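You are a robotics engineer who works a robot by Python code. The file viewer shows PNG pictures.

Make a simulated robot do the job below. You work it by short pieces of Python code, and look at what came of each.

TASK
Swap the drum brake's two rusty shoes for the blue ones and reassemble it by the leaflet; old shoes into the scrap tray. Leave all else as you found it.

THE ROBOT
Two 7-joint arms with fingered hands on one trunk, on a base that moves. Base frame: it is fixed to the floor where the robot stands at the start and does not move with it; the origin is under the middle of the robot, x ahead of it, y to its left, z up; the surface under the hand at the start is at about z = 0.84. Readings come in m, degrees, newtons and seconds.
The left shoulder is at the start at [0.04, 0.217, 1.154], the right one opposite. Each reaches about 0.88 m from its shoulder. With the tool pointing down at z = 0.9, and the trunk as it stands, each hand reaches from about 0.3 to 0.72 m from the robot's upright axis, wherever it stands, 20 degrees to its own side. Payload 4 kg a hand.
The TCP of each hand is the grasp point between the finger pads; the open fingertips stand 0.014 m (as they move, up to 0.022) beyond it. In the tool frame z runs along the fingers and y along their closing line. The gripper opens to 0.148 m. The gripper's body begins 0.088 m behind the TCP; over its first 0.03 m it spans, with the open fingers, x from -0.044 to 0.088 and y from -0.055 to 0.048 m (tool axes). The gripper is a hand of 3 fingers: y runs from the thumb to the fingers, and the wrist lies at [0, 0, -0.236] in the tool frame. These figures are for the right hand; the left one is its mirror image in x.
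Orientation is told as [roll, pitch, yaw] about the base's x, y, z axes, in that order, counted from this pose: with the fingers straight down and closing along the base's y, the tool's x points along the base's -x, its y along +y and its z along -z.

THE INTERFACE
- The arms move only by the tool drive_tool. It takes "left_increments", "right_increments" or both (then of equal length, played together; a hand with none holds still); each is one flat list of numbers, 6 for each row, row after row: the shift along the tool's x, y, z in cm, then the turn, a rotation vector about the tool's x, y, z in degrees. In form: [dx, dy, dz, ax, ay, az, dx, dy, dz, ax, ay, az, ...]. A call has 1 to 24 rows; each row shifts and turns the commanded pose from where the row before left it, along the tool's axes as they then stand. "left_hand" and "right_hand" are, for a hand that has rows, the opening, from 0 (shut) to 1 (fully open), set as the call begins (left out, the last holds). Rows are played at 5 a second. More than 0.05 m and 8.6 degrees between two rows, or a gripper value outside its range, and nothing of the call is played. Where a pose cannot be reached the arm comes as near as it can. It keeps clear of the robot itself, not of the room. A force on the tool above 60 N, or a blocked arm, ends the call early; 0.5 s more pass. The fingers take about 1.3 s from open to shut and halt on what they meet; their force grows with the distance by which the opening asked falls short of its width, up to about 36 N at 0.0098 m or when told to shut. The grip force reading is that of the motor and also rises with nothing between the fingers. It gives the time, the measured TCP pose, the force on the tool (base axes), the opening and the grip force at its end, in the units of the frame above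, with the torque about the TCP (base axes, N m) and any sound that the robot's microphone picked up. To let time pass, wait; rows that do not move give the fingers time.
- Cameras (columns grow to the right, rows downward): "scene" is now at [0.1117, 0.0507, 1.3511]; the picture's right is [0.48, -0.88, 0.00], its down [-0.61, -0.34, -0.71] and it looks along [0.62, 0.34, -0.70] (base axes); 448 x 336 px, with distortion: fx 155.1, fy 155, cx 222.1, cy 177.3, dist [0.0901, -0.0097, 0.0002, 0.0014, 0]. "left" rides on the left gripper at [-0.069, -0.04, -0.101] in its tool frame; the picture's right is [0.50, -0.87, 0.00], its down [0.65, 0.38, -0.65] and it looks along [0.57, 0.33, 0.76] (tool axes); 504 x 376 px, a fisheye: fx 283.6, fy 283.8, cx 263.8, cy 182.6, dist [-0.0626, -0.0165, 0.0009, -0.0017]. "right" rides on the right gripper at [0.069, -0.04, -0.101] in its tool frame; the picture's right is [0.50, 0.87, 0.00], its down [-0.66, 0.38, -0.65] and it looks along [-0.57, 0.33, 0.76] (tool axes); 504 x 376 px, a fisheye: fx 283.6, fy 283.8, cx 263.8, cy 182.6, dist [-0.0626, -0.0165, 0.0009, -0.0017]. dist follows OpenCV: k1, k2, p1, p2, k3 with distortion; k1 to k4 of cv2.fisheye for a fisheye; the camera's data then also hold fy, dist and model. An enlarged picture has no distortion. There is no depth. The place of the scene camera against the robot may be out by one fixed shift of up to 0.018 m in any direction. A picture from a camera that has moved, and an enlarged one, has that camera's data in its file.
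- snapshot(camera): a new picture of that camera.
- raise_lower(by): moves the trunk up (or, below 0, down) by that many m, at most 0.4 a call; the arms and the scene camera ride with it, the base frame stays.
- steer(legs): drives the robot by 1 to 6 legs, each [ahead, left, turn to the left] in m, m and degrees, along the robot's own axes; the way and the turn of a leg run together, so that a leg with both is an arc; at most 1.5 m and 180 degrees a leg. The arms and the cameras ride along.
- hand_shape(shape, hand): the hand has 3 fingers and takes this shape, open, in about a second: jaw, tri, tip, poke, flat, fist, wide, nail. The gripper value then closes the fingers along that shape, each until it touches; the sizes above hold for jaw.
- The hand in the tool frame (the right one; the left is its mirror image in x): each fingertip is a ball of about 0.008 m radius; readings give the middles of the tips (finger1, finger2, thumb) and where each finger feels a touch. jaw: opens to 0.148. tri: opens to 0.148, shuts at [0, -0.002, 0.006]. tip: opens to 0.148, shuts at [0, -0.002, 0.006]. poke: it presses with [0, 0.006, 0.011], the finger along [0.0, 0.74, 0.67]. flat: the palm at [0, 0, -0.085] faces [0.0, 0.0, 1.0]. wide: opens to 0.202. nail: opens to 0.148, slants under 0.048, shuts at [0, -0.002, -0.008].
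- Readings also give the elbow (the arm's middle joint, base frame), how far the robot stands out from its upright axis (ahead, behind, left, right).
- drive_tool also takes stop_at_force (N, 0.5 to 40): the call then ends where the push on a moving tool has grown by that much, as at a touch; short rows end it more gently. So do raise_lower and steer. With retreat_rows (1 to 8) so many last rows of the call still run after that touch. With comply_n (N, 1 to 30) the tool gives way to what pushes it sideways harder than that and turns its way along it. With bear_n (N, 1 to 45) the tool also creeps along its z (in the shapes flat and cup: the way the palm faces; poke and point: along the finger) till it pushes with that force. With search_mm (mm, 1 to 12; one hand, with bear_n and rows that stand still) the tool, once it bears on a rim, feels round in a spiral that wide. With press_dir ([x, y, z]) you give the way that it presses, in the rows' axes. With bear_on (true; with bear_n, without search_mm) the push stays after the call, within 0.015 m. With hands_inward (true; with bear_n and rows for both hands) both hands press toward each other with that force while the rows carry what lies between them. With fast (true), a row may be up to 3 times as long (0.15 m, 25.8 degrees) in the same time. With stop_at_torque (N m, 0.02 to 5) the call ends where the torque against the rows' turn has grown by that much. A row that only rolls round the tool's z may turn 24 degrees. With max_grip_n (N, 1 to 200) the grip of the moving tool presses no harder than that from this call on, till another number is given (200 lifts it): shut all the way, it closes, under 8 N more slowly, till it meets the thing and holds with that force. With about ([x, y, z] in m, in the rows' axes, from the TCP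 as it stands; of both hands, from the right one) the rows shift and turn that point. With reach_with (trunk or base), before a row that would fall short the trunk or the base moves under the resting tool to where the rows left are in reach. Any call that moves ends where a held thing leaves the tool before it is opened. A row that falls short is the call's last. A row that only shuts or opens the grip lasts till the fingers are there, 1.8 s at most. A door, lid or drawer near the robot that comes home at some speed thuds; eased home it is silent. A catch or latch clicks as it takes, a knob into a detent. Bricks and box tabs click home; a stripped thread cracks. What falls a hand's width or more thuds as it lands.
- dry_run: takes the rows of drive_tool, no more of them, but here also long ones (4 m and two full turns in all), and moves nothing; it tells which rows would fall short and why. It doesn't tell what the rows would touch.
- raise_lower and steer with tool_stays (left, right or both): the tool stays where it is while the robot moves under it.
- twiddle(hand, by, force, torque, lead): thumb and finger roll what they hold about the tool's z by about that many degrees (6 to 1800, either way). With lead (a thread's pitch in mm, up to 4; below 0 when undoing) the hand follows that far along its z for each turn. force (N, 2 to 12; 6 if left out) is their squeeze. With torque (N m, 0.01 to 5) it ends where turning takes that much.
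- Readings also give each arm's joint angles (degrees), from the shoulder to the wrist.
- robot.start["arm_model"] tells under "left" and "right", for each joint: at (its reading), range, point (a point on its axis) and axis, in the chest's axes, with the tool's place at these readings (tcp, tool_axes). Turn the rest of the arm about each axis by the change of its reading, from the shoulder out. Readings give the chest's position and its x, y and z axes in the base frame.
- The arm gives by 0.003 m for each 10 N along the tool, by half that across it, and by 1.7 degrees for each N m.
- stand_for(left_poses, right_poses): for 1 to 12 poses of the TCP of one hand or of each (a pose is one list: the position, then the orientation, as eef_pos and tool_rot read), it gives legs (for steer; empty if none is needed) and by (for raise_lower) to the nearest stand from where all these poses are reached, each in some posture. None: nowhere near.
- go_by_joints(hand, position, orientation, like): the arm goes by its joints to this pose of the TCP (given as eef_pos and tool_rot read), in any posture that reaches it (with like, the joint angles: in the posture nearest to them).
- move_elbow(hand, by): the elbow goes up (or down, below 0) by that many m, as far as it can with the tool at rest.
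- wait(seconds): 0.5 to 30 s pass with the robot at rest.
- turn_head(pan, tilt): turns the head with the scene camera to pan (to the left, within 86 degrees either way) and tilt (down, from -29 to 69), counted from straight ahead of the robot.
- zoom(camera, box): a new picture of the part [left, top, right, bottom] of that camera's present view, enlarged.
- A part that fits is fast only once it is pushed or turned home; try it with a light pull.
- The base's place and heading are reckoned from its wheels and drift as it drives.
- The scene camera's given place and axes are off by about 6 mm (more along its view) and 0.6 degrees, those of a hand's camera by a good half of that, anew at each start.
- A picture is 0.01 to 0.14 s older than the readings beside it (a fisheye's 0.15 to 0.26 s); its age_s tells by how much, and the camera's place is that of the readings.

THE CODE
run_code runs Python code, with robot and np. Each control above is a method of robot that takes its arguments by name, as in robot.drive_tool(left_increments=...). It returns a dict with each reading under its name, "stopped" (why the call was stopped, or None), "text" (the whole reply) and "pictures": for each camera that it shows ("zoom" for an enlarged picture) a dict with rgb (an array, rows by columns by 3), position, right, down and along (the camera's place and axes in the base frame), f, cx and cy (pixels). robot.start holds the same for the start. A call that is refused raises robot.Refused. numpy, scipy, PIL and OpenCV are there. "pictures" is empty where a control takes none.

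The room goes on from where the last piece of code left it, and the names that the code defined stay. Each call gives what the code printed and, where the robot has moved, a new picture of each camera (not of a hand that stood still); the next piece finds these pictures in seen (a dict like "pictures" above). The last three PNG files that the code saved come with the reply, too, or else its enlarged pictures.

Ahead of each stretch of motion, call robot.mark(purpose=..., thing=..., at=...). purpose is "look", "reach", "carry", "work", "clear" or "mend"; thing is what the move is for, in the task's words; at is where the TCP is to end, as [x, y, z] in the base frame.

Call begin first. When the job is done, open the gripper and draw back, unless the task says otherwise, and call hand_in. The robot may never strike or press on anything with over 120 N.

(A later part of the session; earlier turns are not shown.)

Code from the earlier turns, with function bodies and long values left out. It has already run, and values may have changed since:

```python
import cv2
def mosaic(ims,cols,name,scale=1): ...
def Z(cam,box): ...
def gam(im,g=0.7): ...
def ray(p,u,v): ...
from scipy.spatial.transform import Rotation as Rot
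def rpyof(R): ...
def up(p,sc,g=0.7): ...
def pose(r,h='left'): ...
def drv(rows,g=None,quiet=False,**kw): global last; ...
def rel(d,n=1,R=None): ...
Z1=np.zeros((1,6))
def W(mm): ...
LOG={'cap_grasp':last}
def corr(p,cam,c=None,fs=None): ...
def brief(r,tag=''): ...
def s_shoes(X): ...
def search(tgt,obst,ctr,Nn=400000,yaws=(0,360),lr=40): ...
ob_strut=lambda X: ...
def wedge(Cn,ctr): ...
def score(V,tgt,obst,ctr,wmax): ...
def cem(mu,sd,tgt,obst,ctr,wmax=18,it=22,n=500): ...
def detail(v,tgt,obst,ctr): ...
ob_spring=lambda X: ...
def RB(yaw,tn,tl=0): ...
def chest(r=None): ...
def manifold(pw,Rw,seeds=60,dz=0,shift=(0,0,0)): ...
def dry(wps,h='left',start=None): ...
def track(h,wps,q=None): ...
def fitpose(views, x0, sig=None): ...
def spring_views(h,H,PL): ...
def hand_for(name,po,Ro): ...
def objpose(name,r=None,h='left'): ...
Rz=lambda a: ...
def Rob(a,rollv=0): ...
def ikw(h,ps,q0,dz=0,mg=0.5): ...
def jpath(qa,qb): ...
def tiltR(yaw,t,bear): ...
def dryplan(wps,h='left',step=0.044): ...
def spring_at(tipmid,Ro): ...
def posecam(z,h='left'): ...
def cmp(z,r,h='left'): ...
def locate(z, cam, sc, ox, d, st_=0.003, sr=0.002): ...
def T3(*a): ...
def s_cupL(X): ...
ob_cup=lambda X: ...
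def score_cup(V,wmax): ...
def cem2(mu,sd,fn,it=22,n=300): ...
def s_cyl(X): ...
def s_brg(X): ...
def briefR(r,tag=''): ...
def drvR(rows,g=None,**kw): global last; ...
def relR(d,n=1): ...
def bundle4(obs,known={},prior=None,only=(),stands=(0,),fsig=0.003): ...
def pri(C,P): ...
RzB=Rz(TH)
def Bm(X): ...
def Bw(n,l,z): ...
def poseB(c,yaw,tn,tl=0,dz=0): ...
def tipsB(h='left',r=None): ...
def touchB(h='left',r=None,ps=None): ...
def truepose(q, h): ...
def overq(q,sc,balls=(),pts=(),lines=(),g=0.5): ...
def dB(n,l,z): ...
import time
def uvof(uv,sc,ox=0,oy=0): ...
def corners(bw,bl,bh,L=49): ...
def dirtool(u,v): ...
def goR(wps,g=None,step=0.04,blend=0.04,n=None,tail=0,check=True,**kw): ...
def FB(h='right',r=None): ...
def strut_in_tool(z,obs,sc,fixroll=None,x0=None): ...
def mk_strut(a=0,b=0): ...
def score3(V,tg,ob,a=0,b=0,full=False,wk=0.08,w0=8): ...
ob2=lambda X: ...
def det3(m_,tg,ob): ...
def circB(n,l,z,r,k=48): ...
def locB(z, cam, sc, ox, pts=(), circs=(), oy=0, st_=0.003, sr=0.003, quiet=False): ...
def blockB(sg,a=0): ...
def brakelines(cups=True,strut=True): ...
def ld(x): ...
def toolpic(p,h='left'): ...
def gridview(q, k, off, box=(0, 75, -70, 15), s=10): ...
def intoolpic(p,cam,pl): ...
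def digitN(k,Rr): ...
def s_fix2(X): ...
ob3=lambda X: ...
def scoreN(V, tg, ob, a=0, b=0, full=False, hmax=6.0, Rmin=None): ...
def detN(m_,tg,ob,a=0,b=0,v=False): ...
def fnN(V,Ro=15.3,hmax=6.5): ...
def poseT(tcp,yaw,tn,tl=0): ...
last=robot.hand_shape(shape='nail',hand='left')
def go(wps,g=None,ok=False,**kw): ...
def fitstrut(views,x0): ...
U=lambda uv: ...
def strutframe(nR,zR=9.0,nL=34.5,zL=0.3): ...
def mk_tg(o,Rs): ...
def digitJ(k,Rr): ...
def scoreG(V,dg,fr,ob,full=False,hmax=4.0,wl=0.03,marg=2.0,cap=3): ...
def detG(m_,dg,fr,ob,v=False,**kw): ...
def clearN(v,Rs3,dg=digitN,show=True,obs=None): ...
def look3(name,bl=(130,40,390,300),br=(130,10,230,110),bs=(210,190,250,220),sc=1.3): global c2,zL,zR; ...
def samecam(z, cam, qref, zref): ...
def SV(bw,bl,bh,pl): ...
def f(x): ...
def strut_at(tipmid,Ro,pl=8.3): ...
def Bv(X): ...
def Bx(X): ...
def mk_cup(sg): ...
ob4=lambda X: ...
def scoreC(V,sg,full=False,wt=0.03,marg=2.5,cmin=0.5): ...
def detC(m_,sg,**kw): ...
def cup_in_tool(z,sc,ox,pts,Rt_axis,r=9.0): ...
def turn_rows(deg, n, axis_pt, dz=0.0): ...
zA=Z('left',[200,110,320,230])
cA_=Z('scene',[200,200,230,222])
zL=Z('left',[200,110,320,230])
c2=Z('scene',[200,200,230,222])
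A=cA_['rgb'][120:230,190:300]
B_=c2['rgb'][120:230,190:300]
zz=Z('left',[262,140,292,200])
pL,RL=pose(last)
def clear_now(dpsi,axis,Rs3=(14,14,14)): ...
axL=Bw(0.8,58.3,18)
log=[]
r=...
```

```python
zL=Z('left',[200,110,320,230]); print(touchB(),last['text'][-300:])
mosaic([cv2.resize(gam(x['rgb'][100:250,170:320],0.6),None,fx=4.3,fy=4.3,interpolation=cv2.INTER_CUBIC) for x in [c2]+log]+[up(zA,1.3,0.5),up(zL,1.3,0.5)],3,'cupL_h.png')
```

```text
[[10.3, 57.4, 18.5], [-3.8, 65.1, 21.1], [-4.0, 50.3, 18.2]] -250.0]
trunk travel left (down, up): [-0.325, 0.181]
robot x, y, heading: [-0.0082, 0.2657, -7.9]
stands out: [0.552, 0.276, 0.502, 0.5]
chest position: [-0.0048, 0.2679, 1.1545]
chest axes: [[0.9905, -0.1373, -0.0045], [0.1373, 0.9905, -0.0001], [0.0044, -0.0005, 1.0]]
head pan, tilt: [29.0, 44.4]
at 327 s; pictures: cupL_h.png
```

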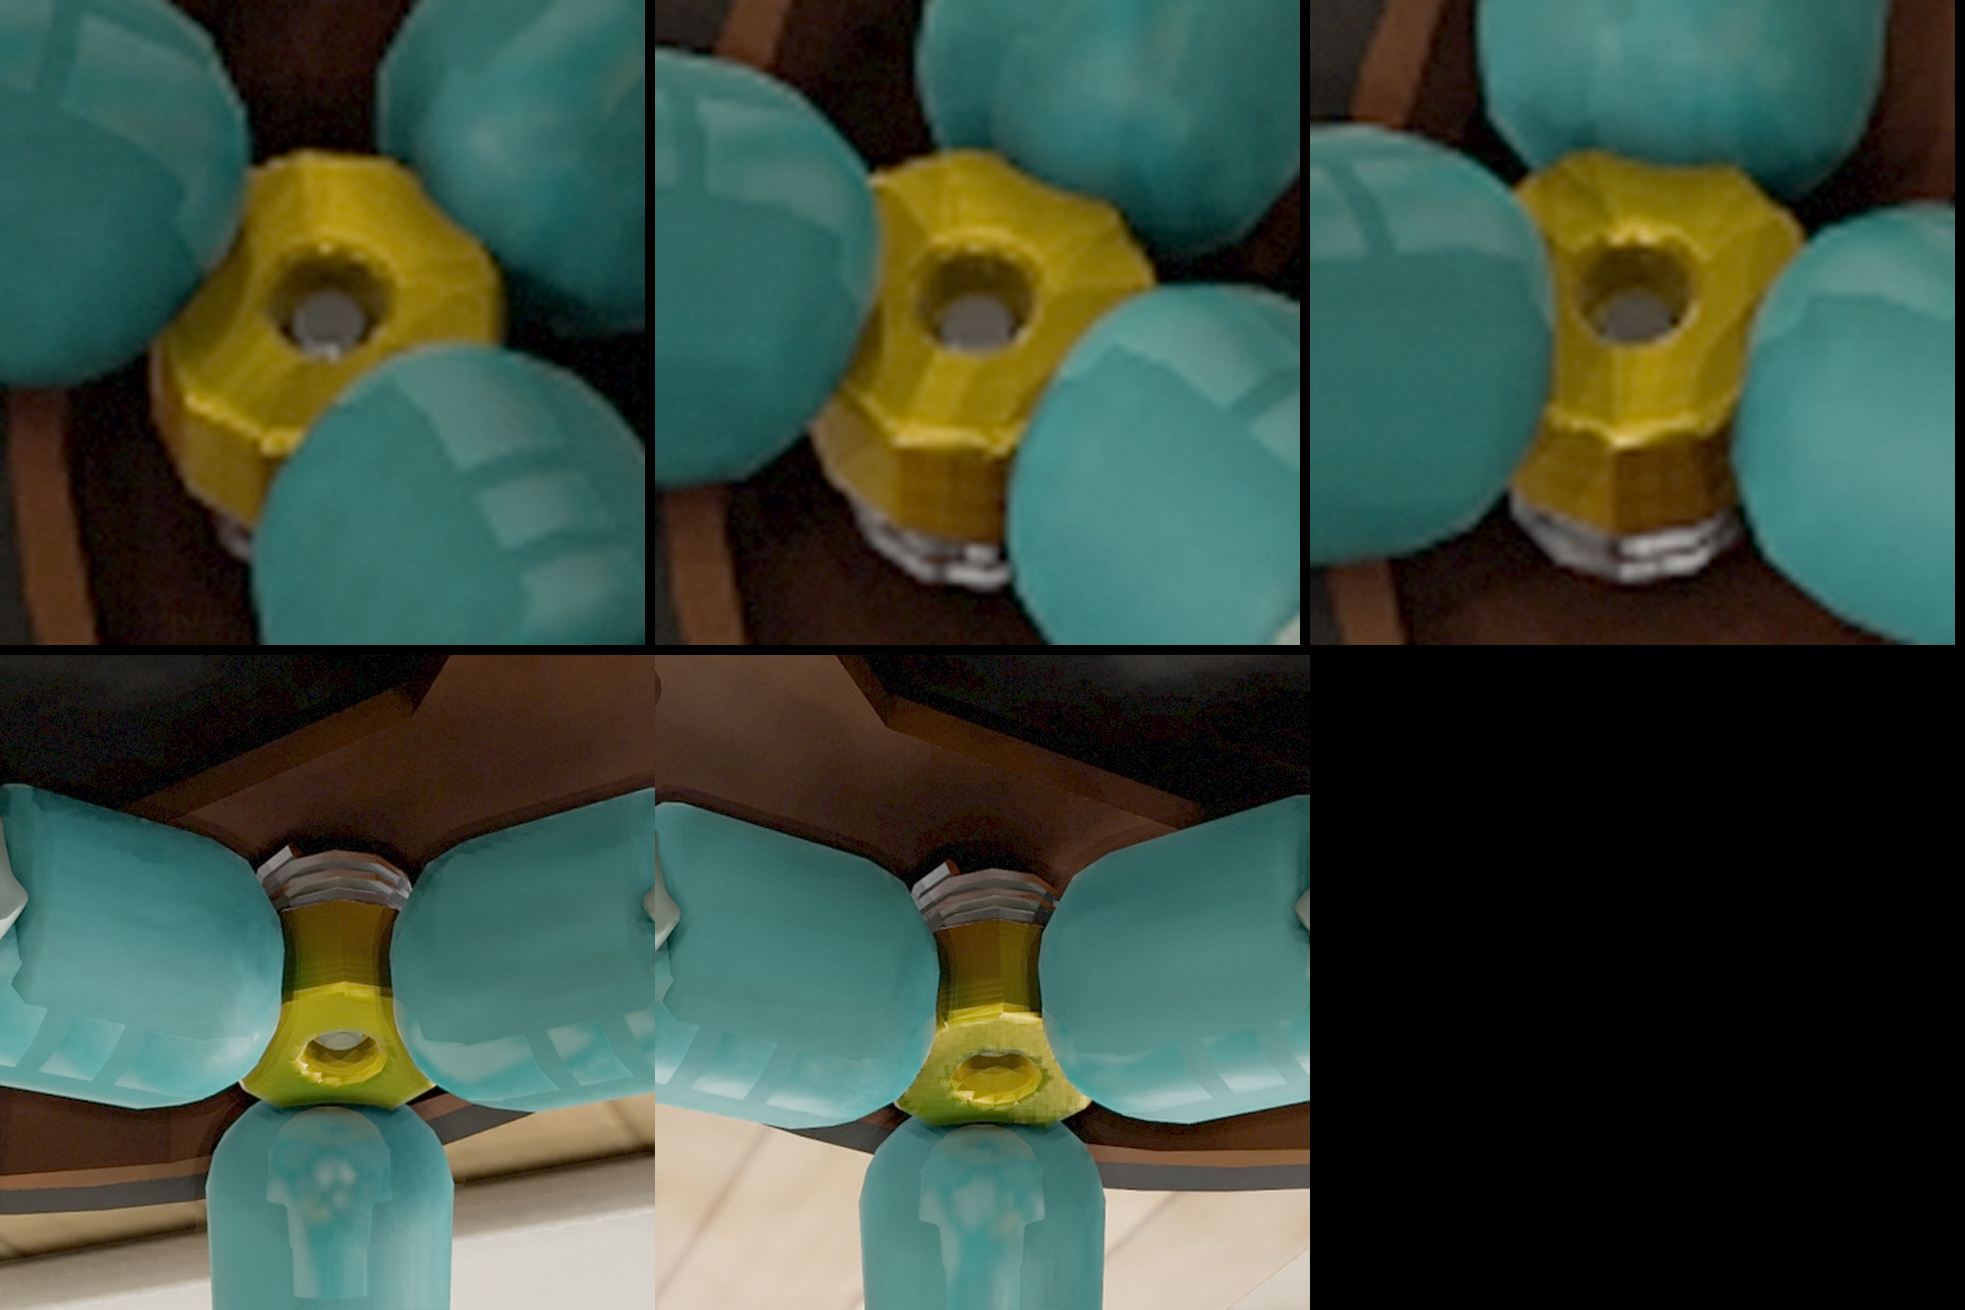

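```python
r=drv(np.vstack([rel(dB(0.4,-0.2,5.5),3),Z1,Z1]),quiet=True,stop_at_force=15); brief(r); print(FB('left'),Bm(pose(last)[0]),touchB())
time.sleep(0.3); zL=Z('left',[200,110,320,230]); c4=Z('scene',[200,200,230,222])
mosaic([cv2.resize(gam(c4['rgb'][100:250,170:320],0.6),None,fx=4.3,fy=4.3,interpolation=cv2.INTER_CUBIC),up(zL,1.3,0.5)],2,'cupL_i.png'); time.sleep(0.2)
```

```text
t 328.1 [0.3716, 0.4108, 0.9179] [4.9, 12.6, -11.8] F [3.24, -1.45, -6.9] M [0.05, -0.12, -0.09] w 0.0121 g 19.5 q7 -46.0  
[ 2.51 -2.51 -6.9 ] [ 1.3 57.5 17.2] [[8.7, 57.4, 17.9], [-3.8, 65.2, 22.2], [-4.2, 50.2, 18.6]]
at 328 s; pictures: scene, cupL_i.png
```

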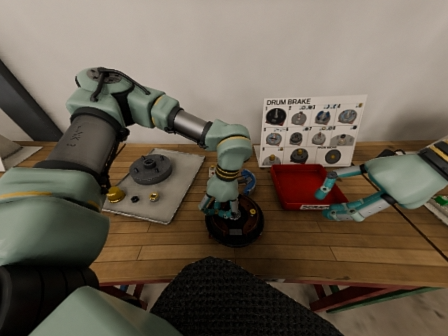

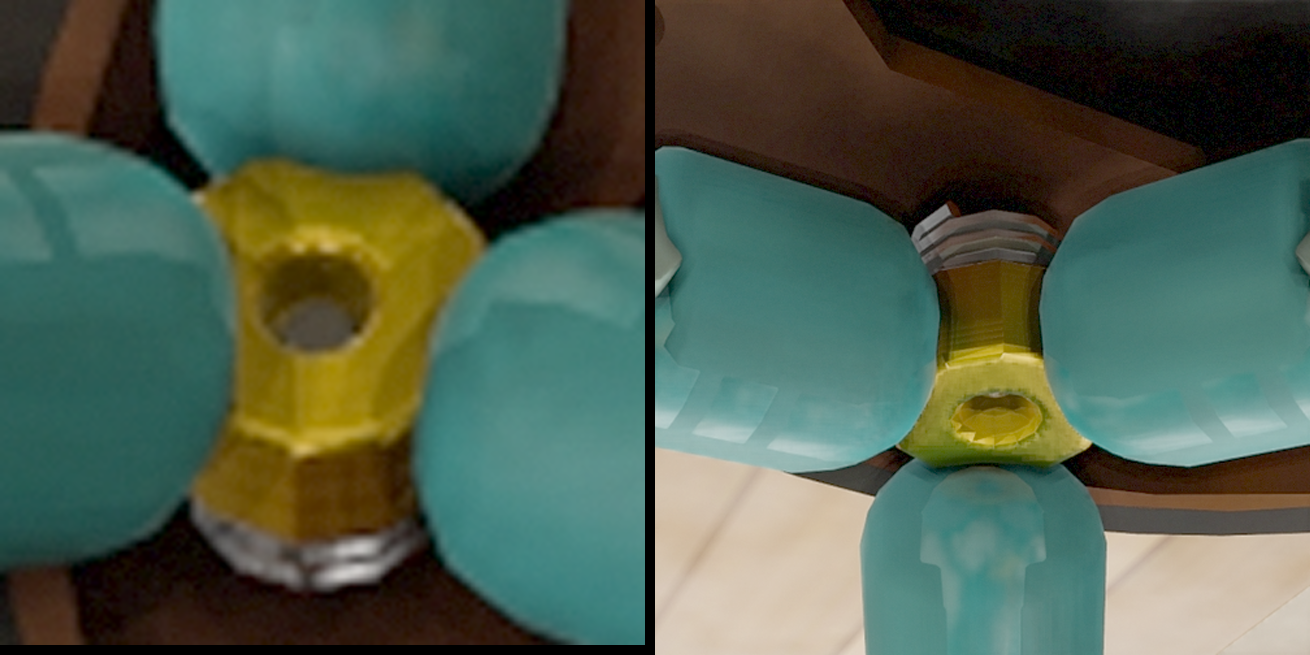

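```python
axL=Bw(0.9,57.6,18)
r=drv(rel(dB(0,0,-2.2),1),quiet=True)
r=drv(np.vstack([Z1,turn_rows(-57,8,axL)]),g=W(18),quiet=True); brief(r); print(FB('left'),Bm(pose(last)[0]),touchB())
time.sleep(0.25); zA=Z('left',[200,110,320,230])
r=drv([Z1]*2,g=0.0,max_grip_n=15,quiet=True); brief(r); print(FB('left'),Bm(pose(last)[0]),touchB())
time.sleep(0.25); zB=Z('left',[200,110,320,230])
mosaic([up(zA,1.3,0.5),up(zB,1.3,0.5)],2,'cupL_j.png'); time.sleep(0.2)
```

```text
t 332.5 [0.371, 0.4106, 0.9192] [4.3, 12.8, -68.9] F [1.0, -0.7, 0.6] M [0.06, 0.01, 0.02] w 0.0194 g 0.1 q7 -88.9  
[ 0.68 -1.01  0.6 ] [ 0.6 57.6 18.5] None
 t 333.4 [0.3707, 0.4111, 0.9197] [4.4, 12.8, -68.8] F [-0.01, 0.16, 1.12] M [0.03, -0.01, 0.03] w 0.0119 g 5.4 q7 -88.8  
[0.05 0.15 1.12] [ 0.5 58.1 19. ] [[4.6, 50.3, 20.4], [5.4, 66.3, 22.9], [-8.5, 57.0, 21.7]]
at 333 s; pictures: scene, left, cupL_j.png
```

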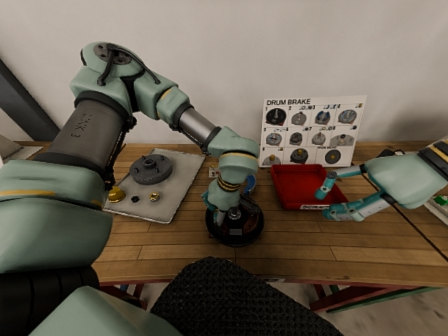

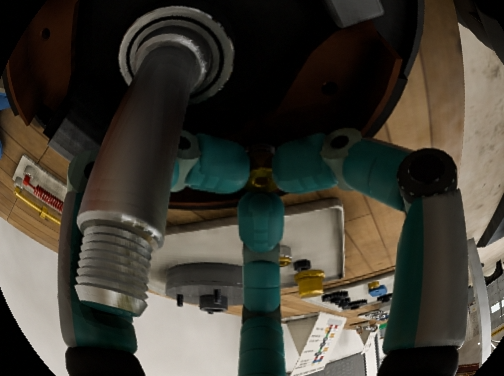

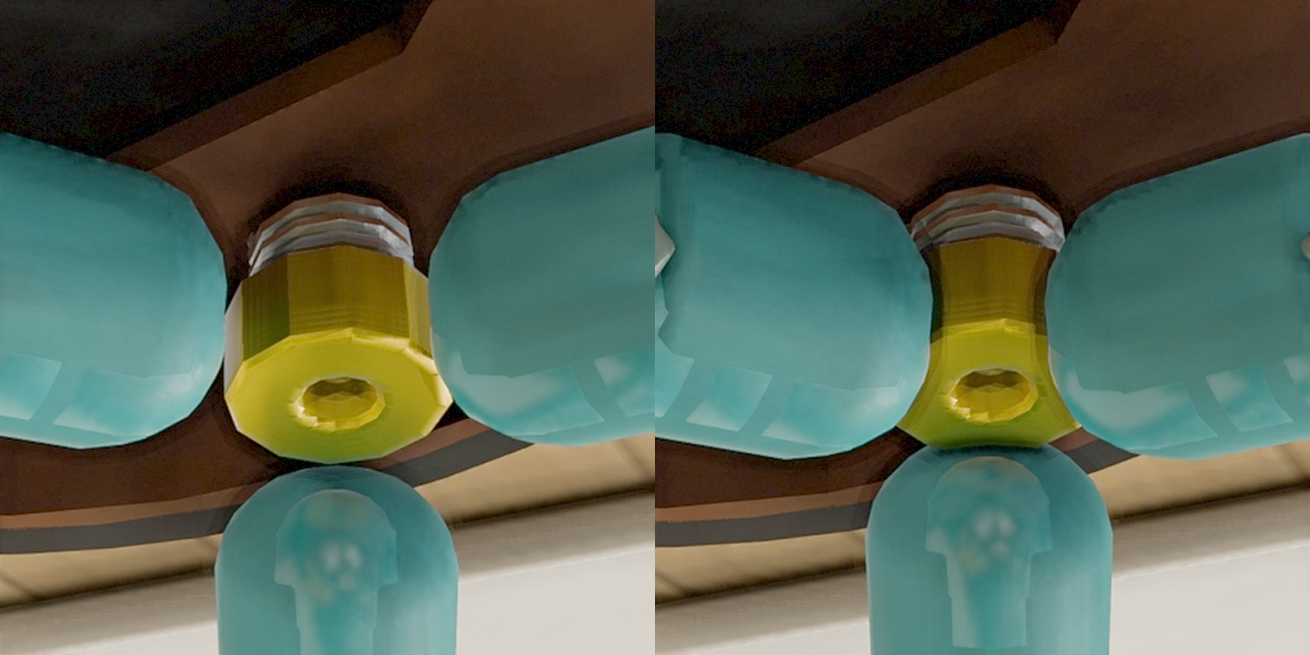

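```python
r=drv(np.vstack([rel(dB(0,0,-3.0),2),Z1]),g=W(14.8),quiet=True); brief(r); print(FB('left'),Bm(pose(last)[0]),touchB())
r=drv([Z1]*3,g=0.0,max_grip_n=15,quiet=True); brief(r); print(FB('left'),Bm(pose(last)[0]),touchB())
axL=Bw(0.7,57.8,18); log=[]
for i in range(3):
    r=drv(np.vstack([turn_rows(17.5,3,axL,dz=0.0008),Z1]),quiet=True,stop_at_torque=0.15); brief(r); print(FB('left'),Bm(pose(last)[0]))
    time.sleep(0.2); log.append(Z('scene',[200,200,230,222]))
    if r['stopped'] or 'heard' in r: break
zL=Z('left',[200,110,320,230])
mosaic([cv2.resize(gam(x['rgb'][100:250,170:320],0.6),None,fx=3.4,fy=3.4,interpolation=cv2.INTER_CUBIC) for x in log]+[up(zL,1.0,0.5)],4,'cupL_k.png'); time.sleep(0.2)
```

```text
t 334.3 [0.3709, 0.4117, 0.9173] [4.4, 12.8, -68.8] F [0.2, -0.1, 1.5] M [0.02, 0.04, 0.03] w 0.0161 g 0.1 q7 -88.5  
[ 0.15 -0.16  1.5 ] [ 0.9 58.6 16.6] [None, [6.7, 66.7, 24.0], [-40.5, 58.5, 19.3]]
 t 335.4 [0.3709, 0.4116, 0.9169] [4.4, 12.8, -68.7] F [0.38, -0.65, 0.93] M [0.0, 0.0, 0.0] w 0.0129 g 10.9 q7 -88.4  
[ 0.12 -0.74  0.93] [ 0.9 58.5 16.2] [[5.9, 50.3, 17.8], [7.4, 64.6, 22.4], [-7.8, 57.2, 21.8]]
 t 337.4 [0.3706, 0.4116, 0.9175] [4.3, 12.7, -51.3] F [0.7, -0.8, -0.6] M [0.04, -0.01, 0.01] w 0.0129 g 14.0 q7 -76.2  
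[ 0.37 -1.   -0.6 ] [ 0.6 58.6 16.8]
 t 338.5 [0.3705, 0.4117, 0.9171] [4.4, 12.9, -33.8] F [2.8, -1.2, -3.9] M [0.03, 0.02, -0.01] w 0.0123 g 15.5 q7 -63.4  
[ 2.19 -2.12 -3.9 ] [ 0.5 58.8 16.4]
 t 339.6 [0.3685, 0.4108, 0.9198] [4.2, 12.5, -16.4] F [1.4, -0.4, 0.0] M [0.05, 0.03, -0.01] w 0.0128 g 15.0 q7 -49.9  
[ 1.17 -0.87  0.  ] [-1.6 58.6 19.1]
at 340 s; pictures: scene, left
```

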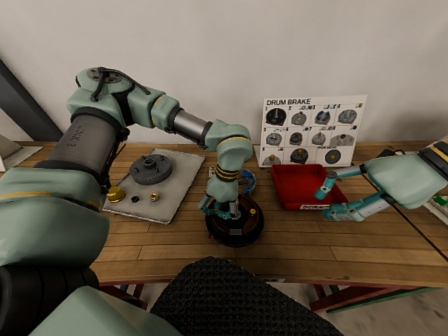

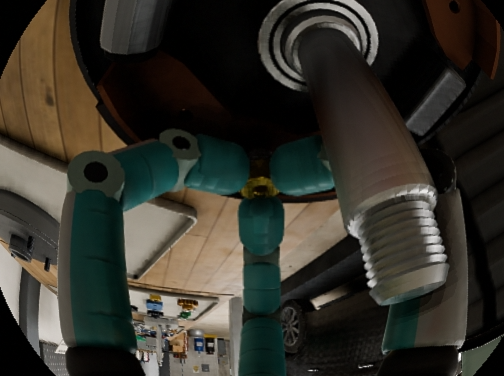

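View /workdir/runs/start0/cupL_k.png

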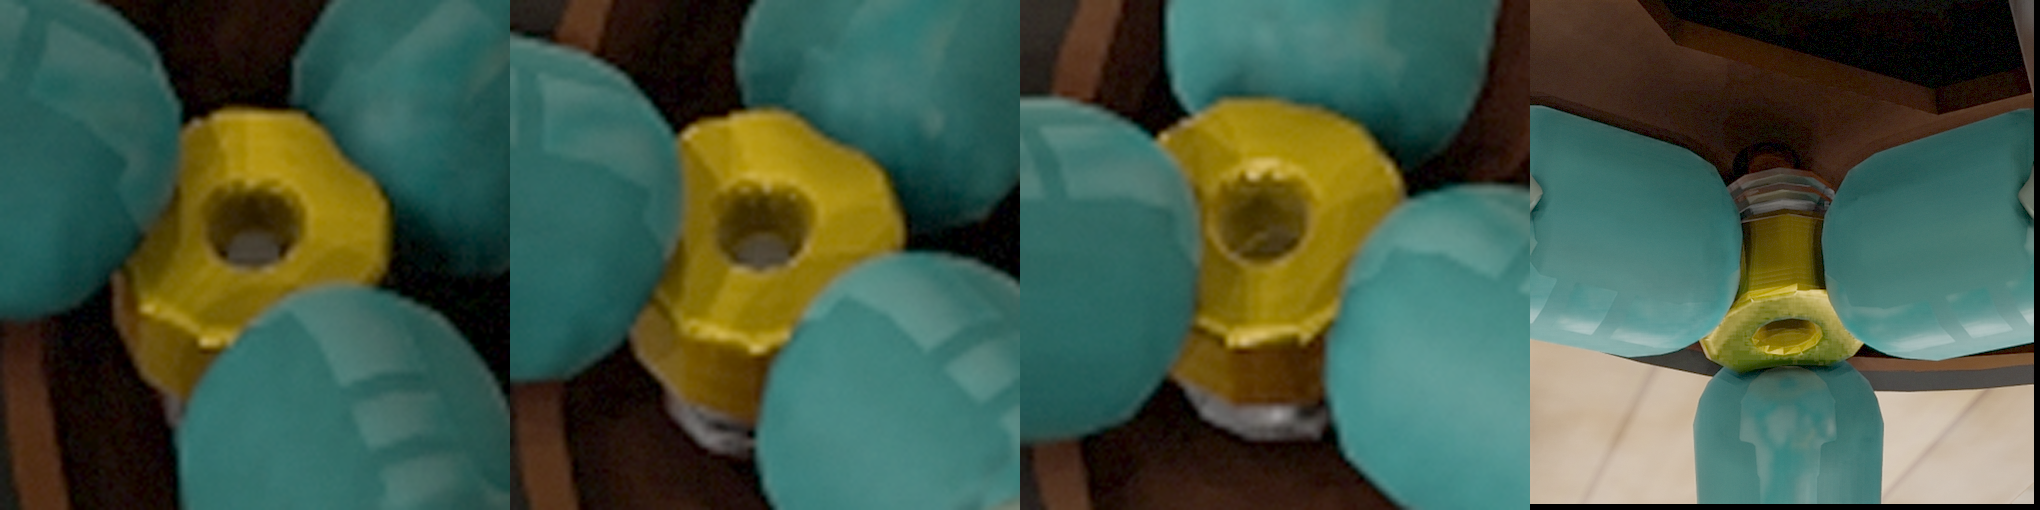

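```python
LOG['cupL_free']={k:v for k,v in last.items() if k!='pictures'}
pL,RL=pose(last); spot=np.array([0.437,0.640])
robot.mark(purpose='carry',thing='left hold-down cup',at=[spot[0],spot[1],0.856])
r=drv(np.vstack([rel(dB(0.3,-0.3,8),3),rel(dB(0,0,12),2)]),quiet=True,stop_at_force=6); brief(r)
if not r['stopped']:
    pL=pose(last)[0]
    wps=[(pL+dB(3,12,22),RL),(np.array([*spot,0.945]),RL),(np.array([*spot,0.868]),RL)]
    print(dryplan(wps))
    r=go(wps,step=0.035,blend=0.04,tail=1); print(r['left_joint angles'],r['left_fingertips'],r.get('left_touch'))
    time.sleep(0.3); zL=Z('left',[170,60,350,240]); c2=Z('scene',[150,170,195,204])
    mosaic([up(zL,1.5,0.6),up(c2,1.7,0.6)],2,'cupL_l.png'); time.sleep(0.2)
```

```text
t 341.2 [0.369, 0.4113, 0.9391] [4.2, 12.6, -16.5] F [-0.5, 0.0, -0.5] M [0.0, 0.0, -0.02] w 0.0122 g 14.3 q7 -51.4  
('every row is in reach', 9)
  rows 12 err mm [-0.7 -0.8 -0.4] deg [ 0.03  0.1  -0.1 ]
 t 344.6 [0.4363, 0.6392, 0.8676] [4.2, 12.6, -16.5] F [-0.1, 0.4, 0.3] M [-0.02, 0.01, -0.03] w 0.0123 g 15.1 q7 -92.7  
[109.3, 65.5, -126.5, 106.1, -115.7, 99.5, -92.7] [[-0.0123, 0.0078, -0.008], [0.013, 0.0078, -0.0082], [0.0003, -0.0133, -0.009]] [[-0.006, 0.0068, -0.0014], [0.0092, 0.0065, -0.0013], [-0.0015, -0.0083, -0.0032]]
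at 345 s; pictures: scene, left, cupL_l.png
```

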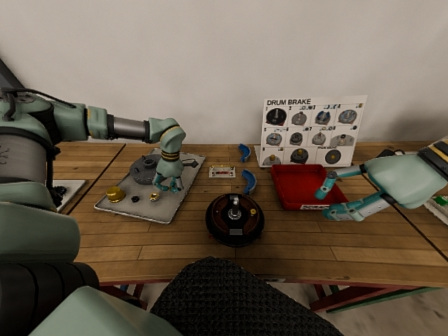

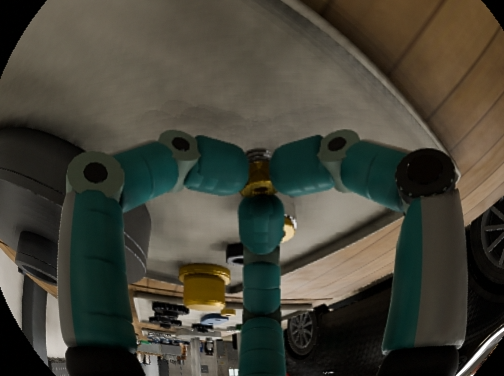

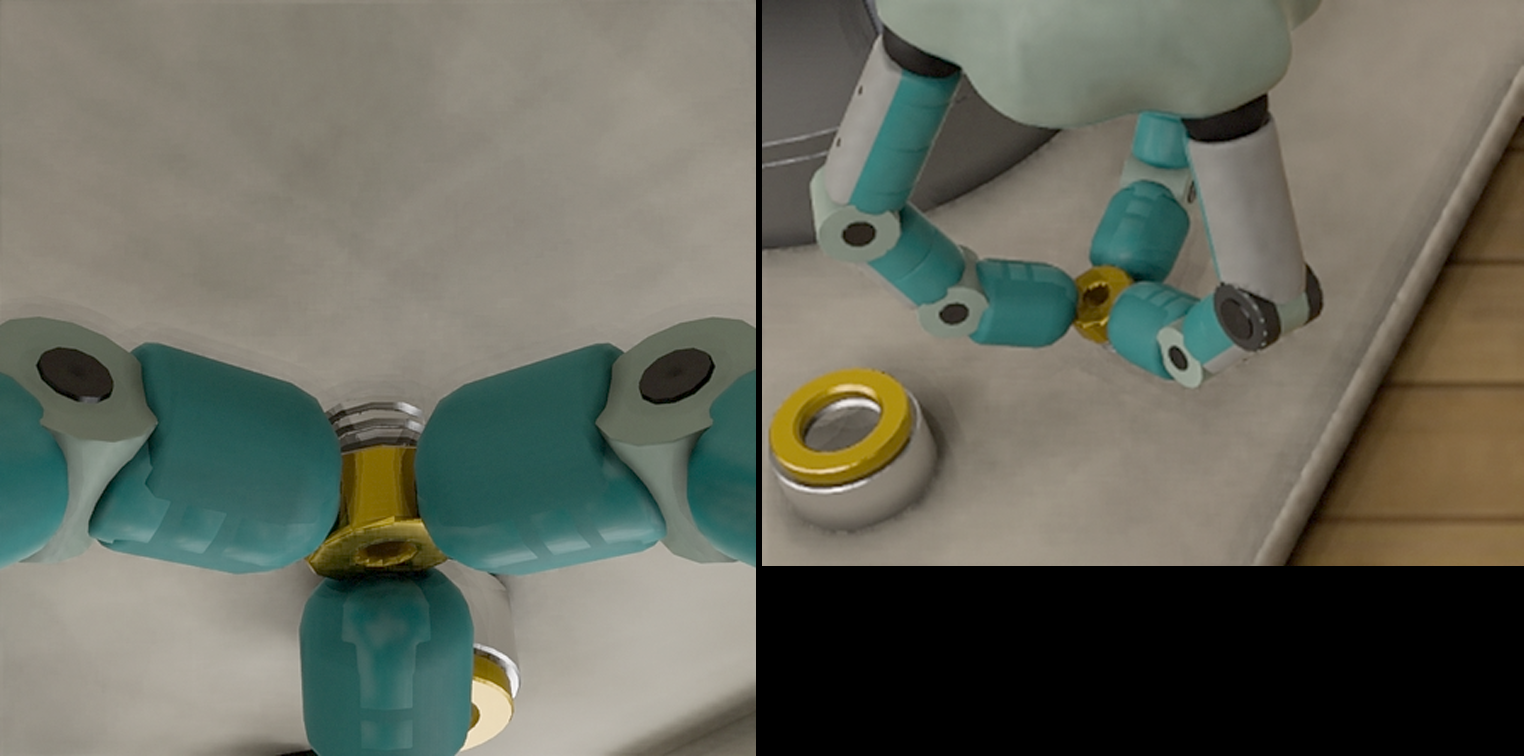

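```python
a=Z('left',[238,142,288,200]); c=Z('scene',[168,183,180,193])
mosaic([up(a,1.6,0.45),up(c,1.8,0.45)],2,'cupL_m.png')
```

```text
at 345 s; pictures: cupL_m.png
```

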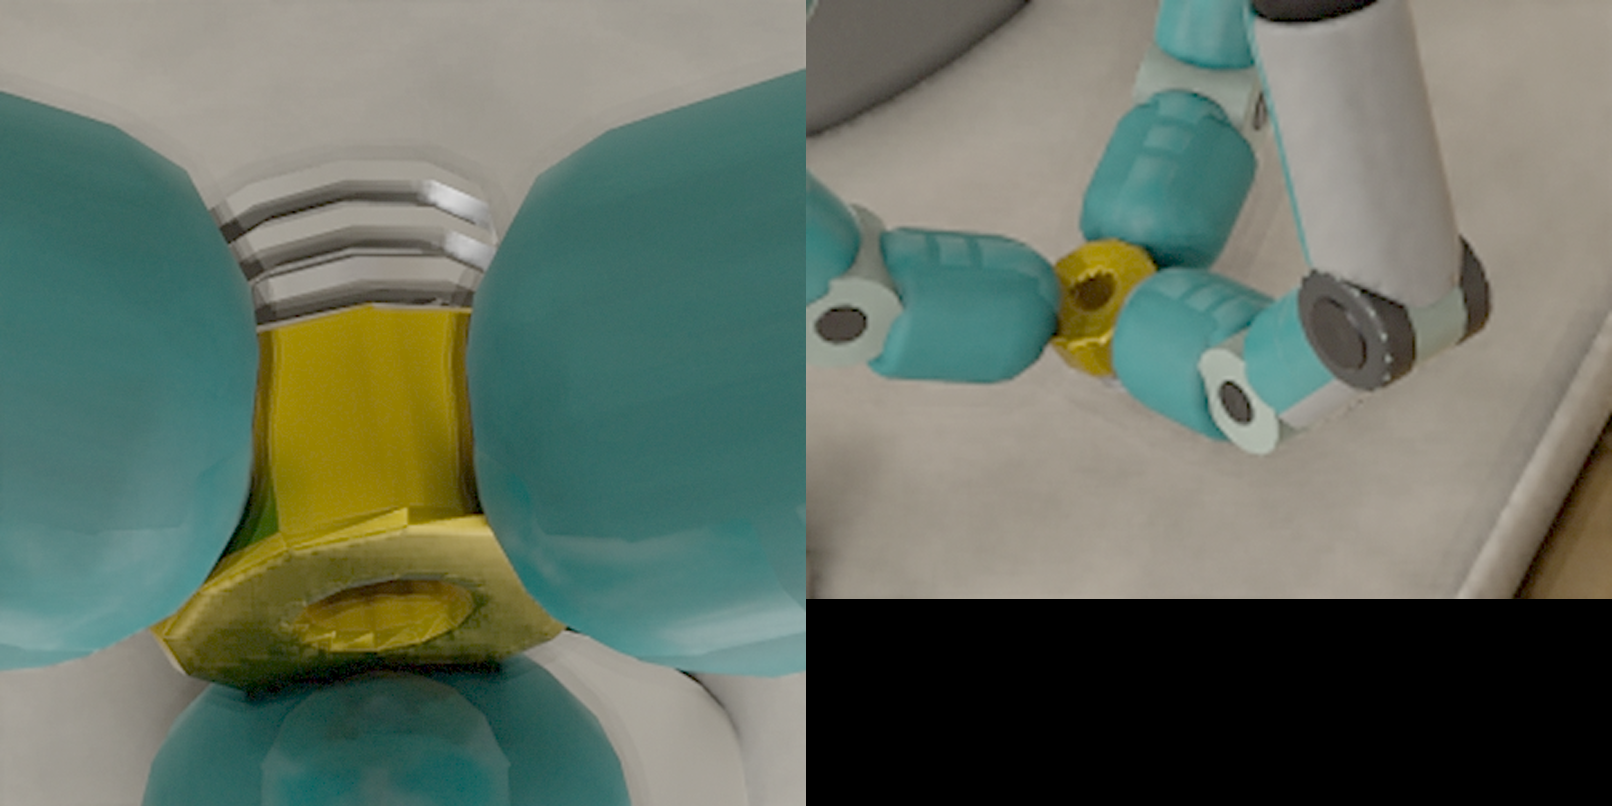

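```python
def axis_from_ellipse(q,uv,ratio,ang):
    # face normal (toward the camera side) from an ellipse: ang = direction in the picture (deg, from +u toward +v) in which the normal points
    o,d=ray(q,*uv); d=d/np.linalg.norm(d); o2,d2=ray(q,uv[0]+np.cos(np.radians(ang)),uv[1]+np.sin(np.radians(ang))); t=d2/np.linalg.norm(d2)-d; t-=d*(t@d); t/=np.linalg.norm(t)
    return -d*ratio+t*np.sqrt(1-ratio**2)
qa=corr(a,'left'); nrm=axis_from_ellipse(qa,uvof((386,614),1.6),0.40,81); print(nrm,np.degrees(np.arccos(nrm[2])))
rv=np.cross(nrm,[0,0,1]); rv=rv/np.linalg.norm(rv)*np.arccos(nrm[2])*0.8
pL,RL=pose(last); R2=Rot.from_rotvec(rv).as_matrix()@RL; print(rpyof(R2),np.degrees(np.arccos(-R2[2,2])))
r=go([(pL+[0,0,-0.006],R2)],n=3)
r=drv(np.vstack([rel([0,0,-0.011],5),Z1]),quiet=True,stop_at_force=2); brief(r); print(r.get('left_touch'))
time.sleep(0.3); zL=Z('left',[200,110,320,230]); c2=Z('scene',[163,180,187,198])
mosaic([up(zL,1.5,0.6),up(c2,1.7,0.6)],2,'cupL_n.png'); time.sleep(0.2)
```

```text
[-0.1944  0.0687  0.9785] 11.900958036142864
[  4.7292  22.1074 -16.3416] 22.582758216278506
  rows 3 err mm [ 0.5 -2.   0. ] deg [-0.14 -0.38  0.05]
 t 345.7 [0.4368, 0.6372, 0.8616] [4.7, 21.7, -16.3] F [-0.6, -0.5, 0.8] M [-0.01, -0.02, 0.0] w 0.0122 g 14.9 q7 -99.1  
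 t 347.4 [0.4382, 0.6388, 0.8542] [4.8, 21.7, -16.2] F [0.2, -0.3, 0.6] M [0.02, 0.01, 0.0] w 0.0123 g 14.8 q7 -98.7 STOP stopped in row 6 (left hand): the force on the tool changed by as much 
[[-0.0065, 0.0066, -0.0007], [0.0079, 0.0055, -0.0015], [-0.001, -0.0085, -0.0026]]
at 347 s; pictures: scene, left, cupL_n.png
```

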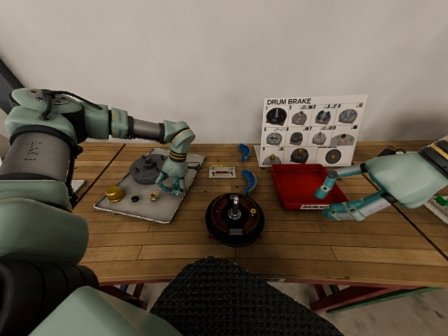

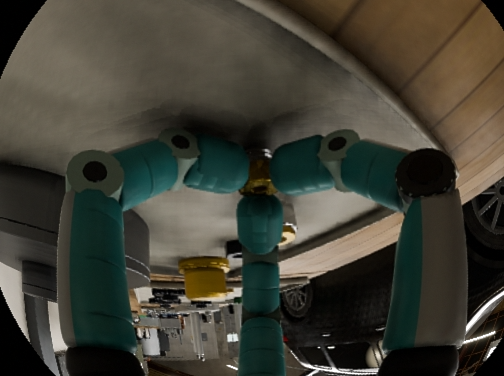

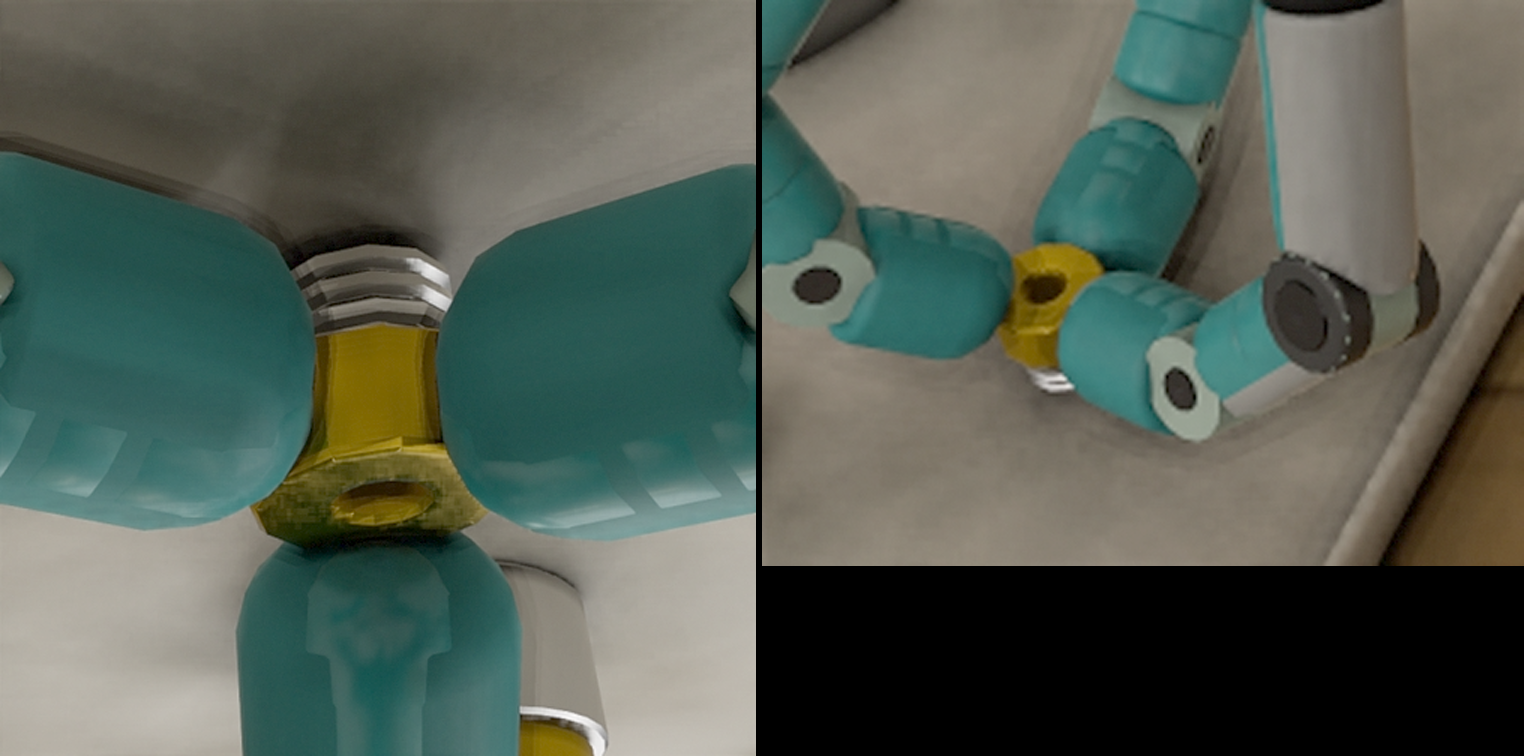

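```python
LOG['cupL_place']={k:v for k,v in last.items() if k!='pictures'}
robot.mark(purpose='clear',thing='left hold-down cup',at=(pose(last)[0]+[0,0,0.04]).round(4).tolist())
r=drv([Z1]*2,g=W(19),quiet=True); brief(r)
time.sleep(0.3); zA=Z('left',[200,110,320,230]); LOG['cupL_open']={k:v for k,v in last.items() if k!='pictures'}; LOG['cupL_pic']=zA
CR=np.array([-29,-4.4,-12.9,-0.1,-57.8,15.5]); detC(np.append(CR,18.0),-1)
pC,RC=poseT(CR[3:],*CR[:3]); pL,RL=pose(last)
wps=[(pL+[0,0,0.06],RL),(Bw(30,110,118),RB(-33,0,8)),(pC+dB(0,0,100),RC),(pC+dB(0,0,17),RC)]
t_=dryplan(wps+[(pC,RC)]); print(t_)
if 'every row' in t_[0]:
    robot.mark(purpose='reach',thing='right hold-down cup',at=pC.round(4).tolist())
    r=go(wps,step=0.044,blend=0.04,tail=1); print(Bm(pose(last)[0]),r['left_joint angles'])
    time.sleep(0.3); zL=Z('left',[150,40,380,270]); c2=Z('scene',[140,165,200,210]); zR=Z('right',[150,10,230,90])
    mosaic([up(zA,1.3,0.6),up(zL,1.3,0.55),up(c2,1.45,0.6),up(zR,1.3,0.55)],2,'cupR_a.png'); time.sleep(0.2)
```

```text
t 348.5 [0.438, 0.6388, 0.8544] [4.8, 21.7, -16.2] F [0.43, -0.02, -0.04] M [0.02, 0.03, 0.0] w 0.0199 g 0.0 q7 -98.7  
[-29.   -4.4 -12.9  -0.1 -57.8  15.5  18. ] s -18.1 open 0.5 tgt 1.2 shut 0.5 nail z [15.5 14.9 18.4] Rc [13.8 13.1 13.4]
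('every row is in reach', 14)
  rows 15 err mm [0.2 0.4 2.3] deg [ 0.02 -0.02 -0.37]
 t 352.7 [0.4117, 0.303, 0.9355] [-13.4, -2.4, -8.2] F [-0.2, -0.2, -0.2] M [0.04, 0.0, 0.04] w 0.0201 g 0.0 q7 -30.3  
[  0.3 -57.5  34.8] [96.7, 38.4, -95.6, 123.7, -112.8, 85.9, -30.3]
at 353 s; pictures: scene, left, cupR_a.png
```

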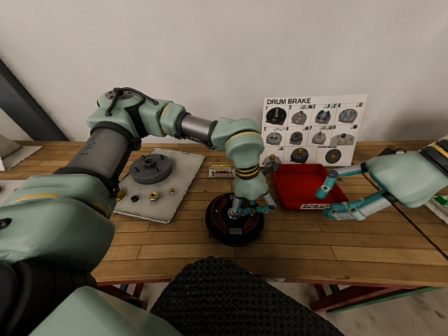

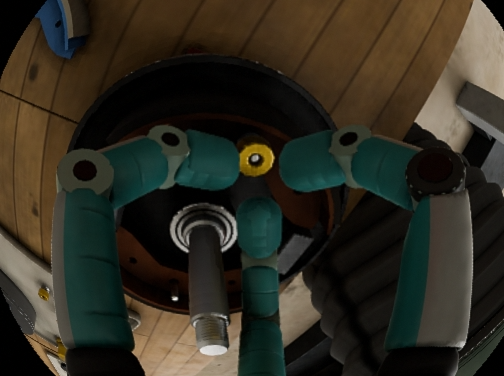

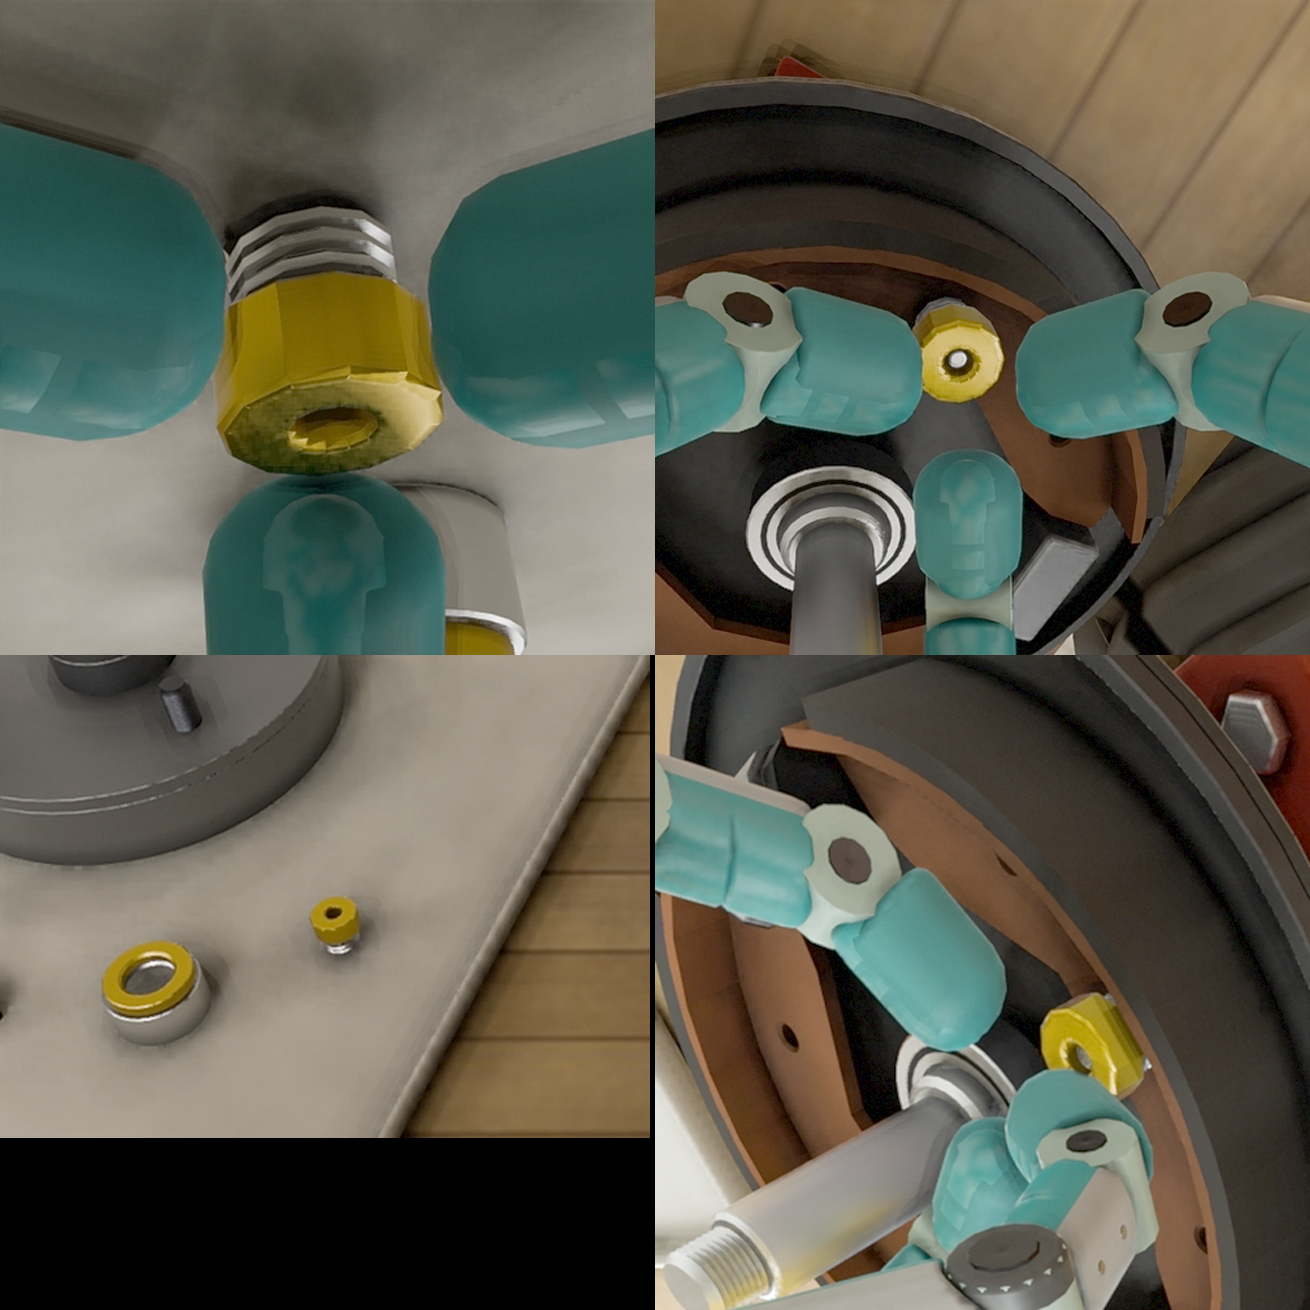

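```python
qL_=locB(zL,'left',1.3,655,circs=[((0,-58,21.3,9.1),[(922,350),(935,329),(960,320),(986,329),(1003,356),(996,385),(972,401),(942,396),(926,378)]),((0,0,8.1,20.7),[(746,530),(757,497),(790,473),(835,465),(880,474),(908,500),(765,570),(790,588),(900,565)])],pts=[((0,-58,21.3),(961,361))])
tp,tR=truepose(qL_,'left'); print('TCP',Bm(tp),'reading',Bm(pose(last)[0]))
d=np.array([-0.1,-57.8,14.5])-Bm(tp); print(d)
r=drv(np.vstack([rel(dB(d[0],d[1],-10),2),rel(dB(0,0,d[2]+10),4),Z1]),quiet=True,stop_at_force=5); brief(r); print(FB('left'),Bm(pose(last)[0]),touchB(),r['left_fingertips'])
time.sleep(0.3)
zL=Z('left',[200,110,320,230]); zR=Z('right',[170,20,230,80])
mosaic([up(zL,1.3,0.55),up(zR,1.3,0.55)],2,'cupR_b.png'); time.sleep(0.2)
```

```text
cam shift (brake mm) [2.6 0.4 1.4] rot [ 0.19  0.44 -0.32] res [-0.   1.5  3.4  0.4  0.3  2.9  2.7  0.2  0.1  3.8  6.6 -0.6 -1.6 -0.3  1.8  2.3  4.2  0.7 -1.   1.8]
TCP [  0.6 -58.1  34.8] reading [  0.3 -57.5  34.8]
[ -0.7   0.3 -20.3]
 t 355.0 [0.4096, 0.3024, 0.9156] [-13.3, -2.7, -8.0] F [-1.2, 1.4, 1.7] M [0.01, -0.07, 0.01] w 0.0204 g 0.0 q7 -28.8 STOP stopped in row 7 (left hand): the force on the tool changed by as much 
[-0.62  1.74  1.7 ] [ -1.9 -57.3  14.9] [[41.0, -58.0, 18.6], None, [-4.8, -71.3, 19.2]] [[-0.0153, 0.0097, -0.0077], [0.015, 0.0101, -0.0087], [-0.0004, -0.0182, -0.0082]]
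at 355 s; pictures: scene, left, cupR_b.png
```

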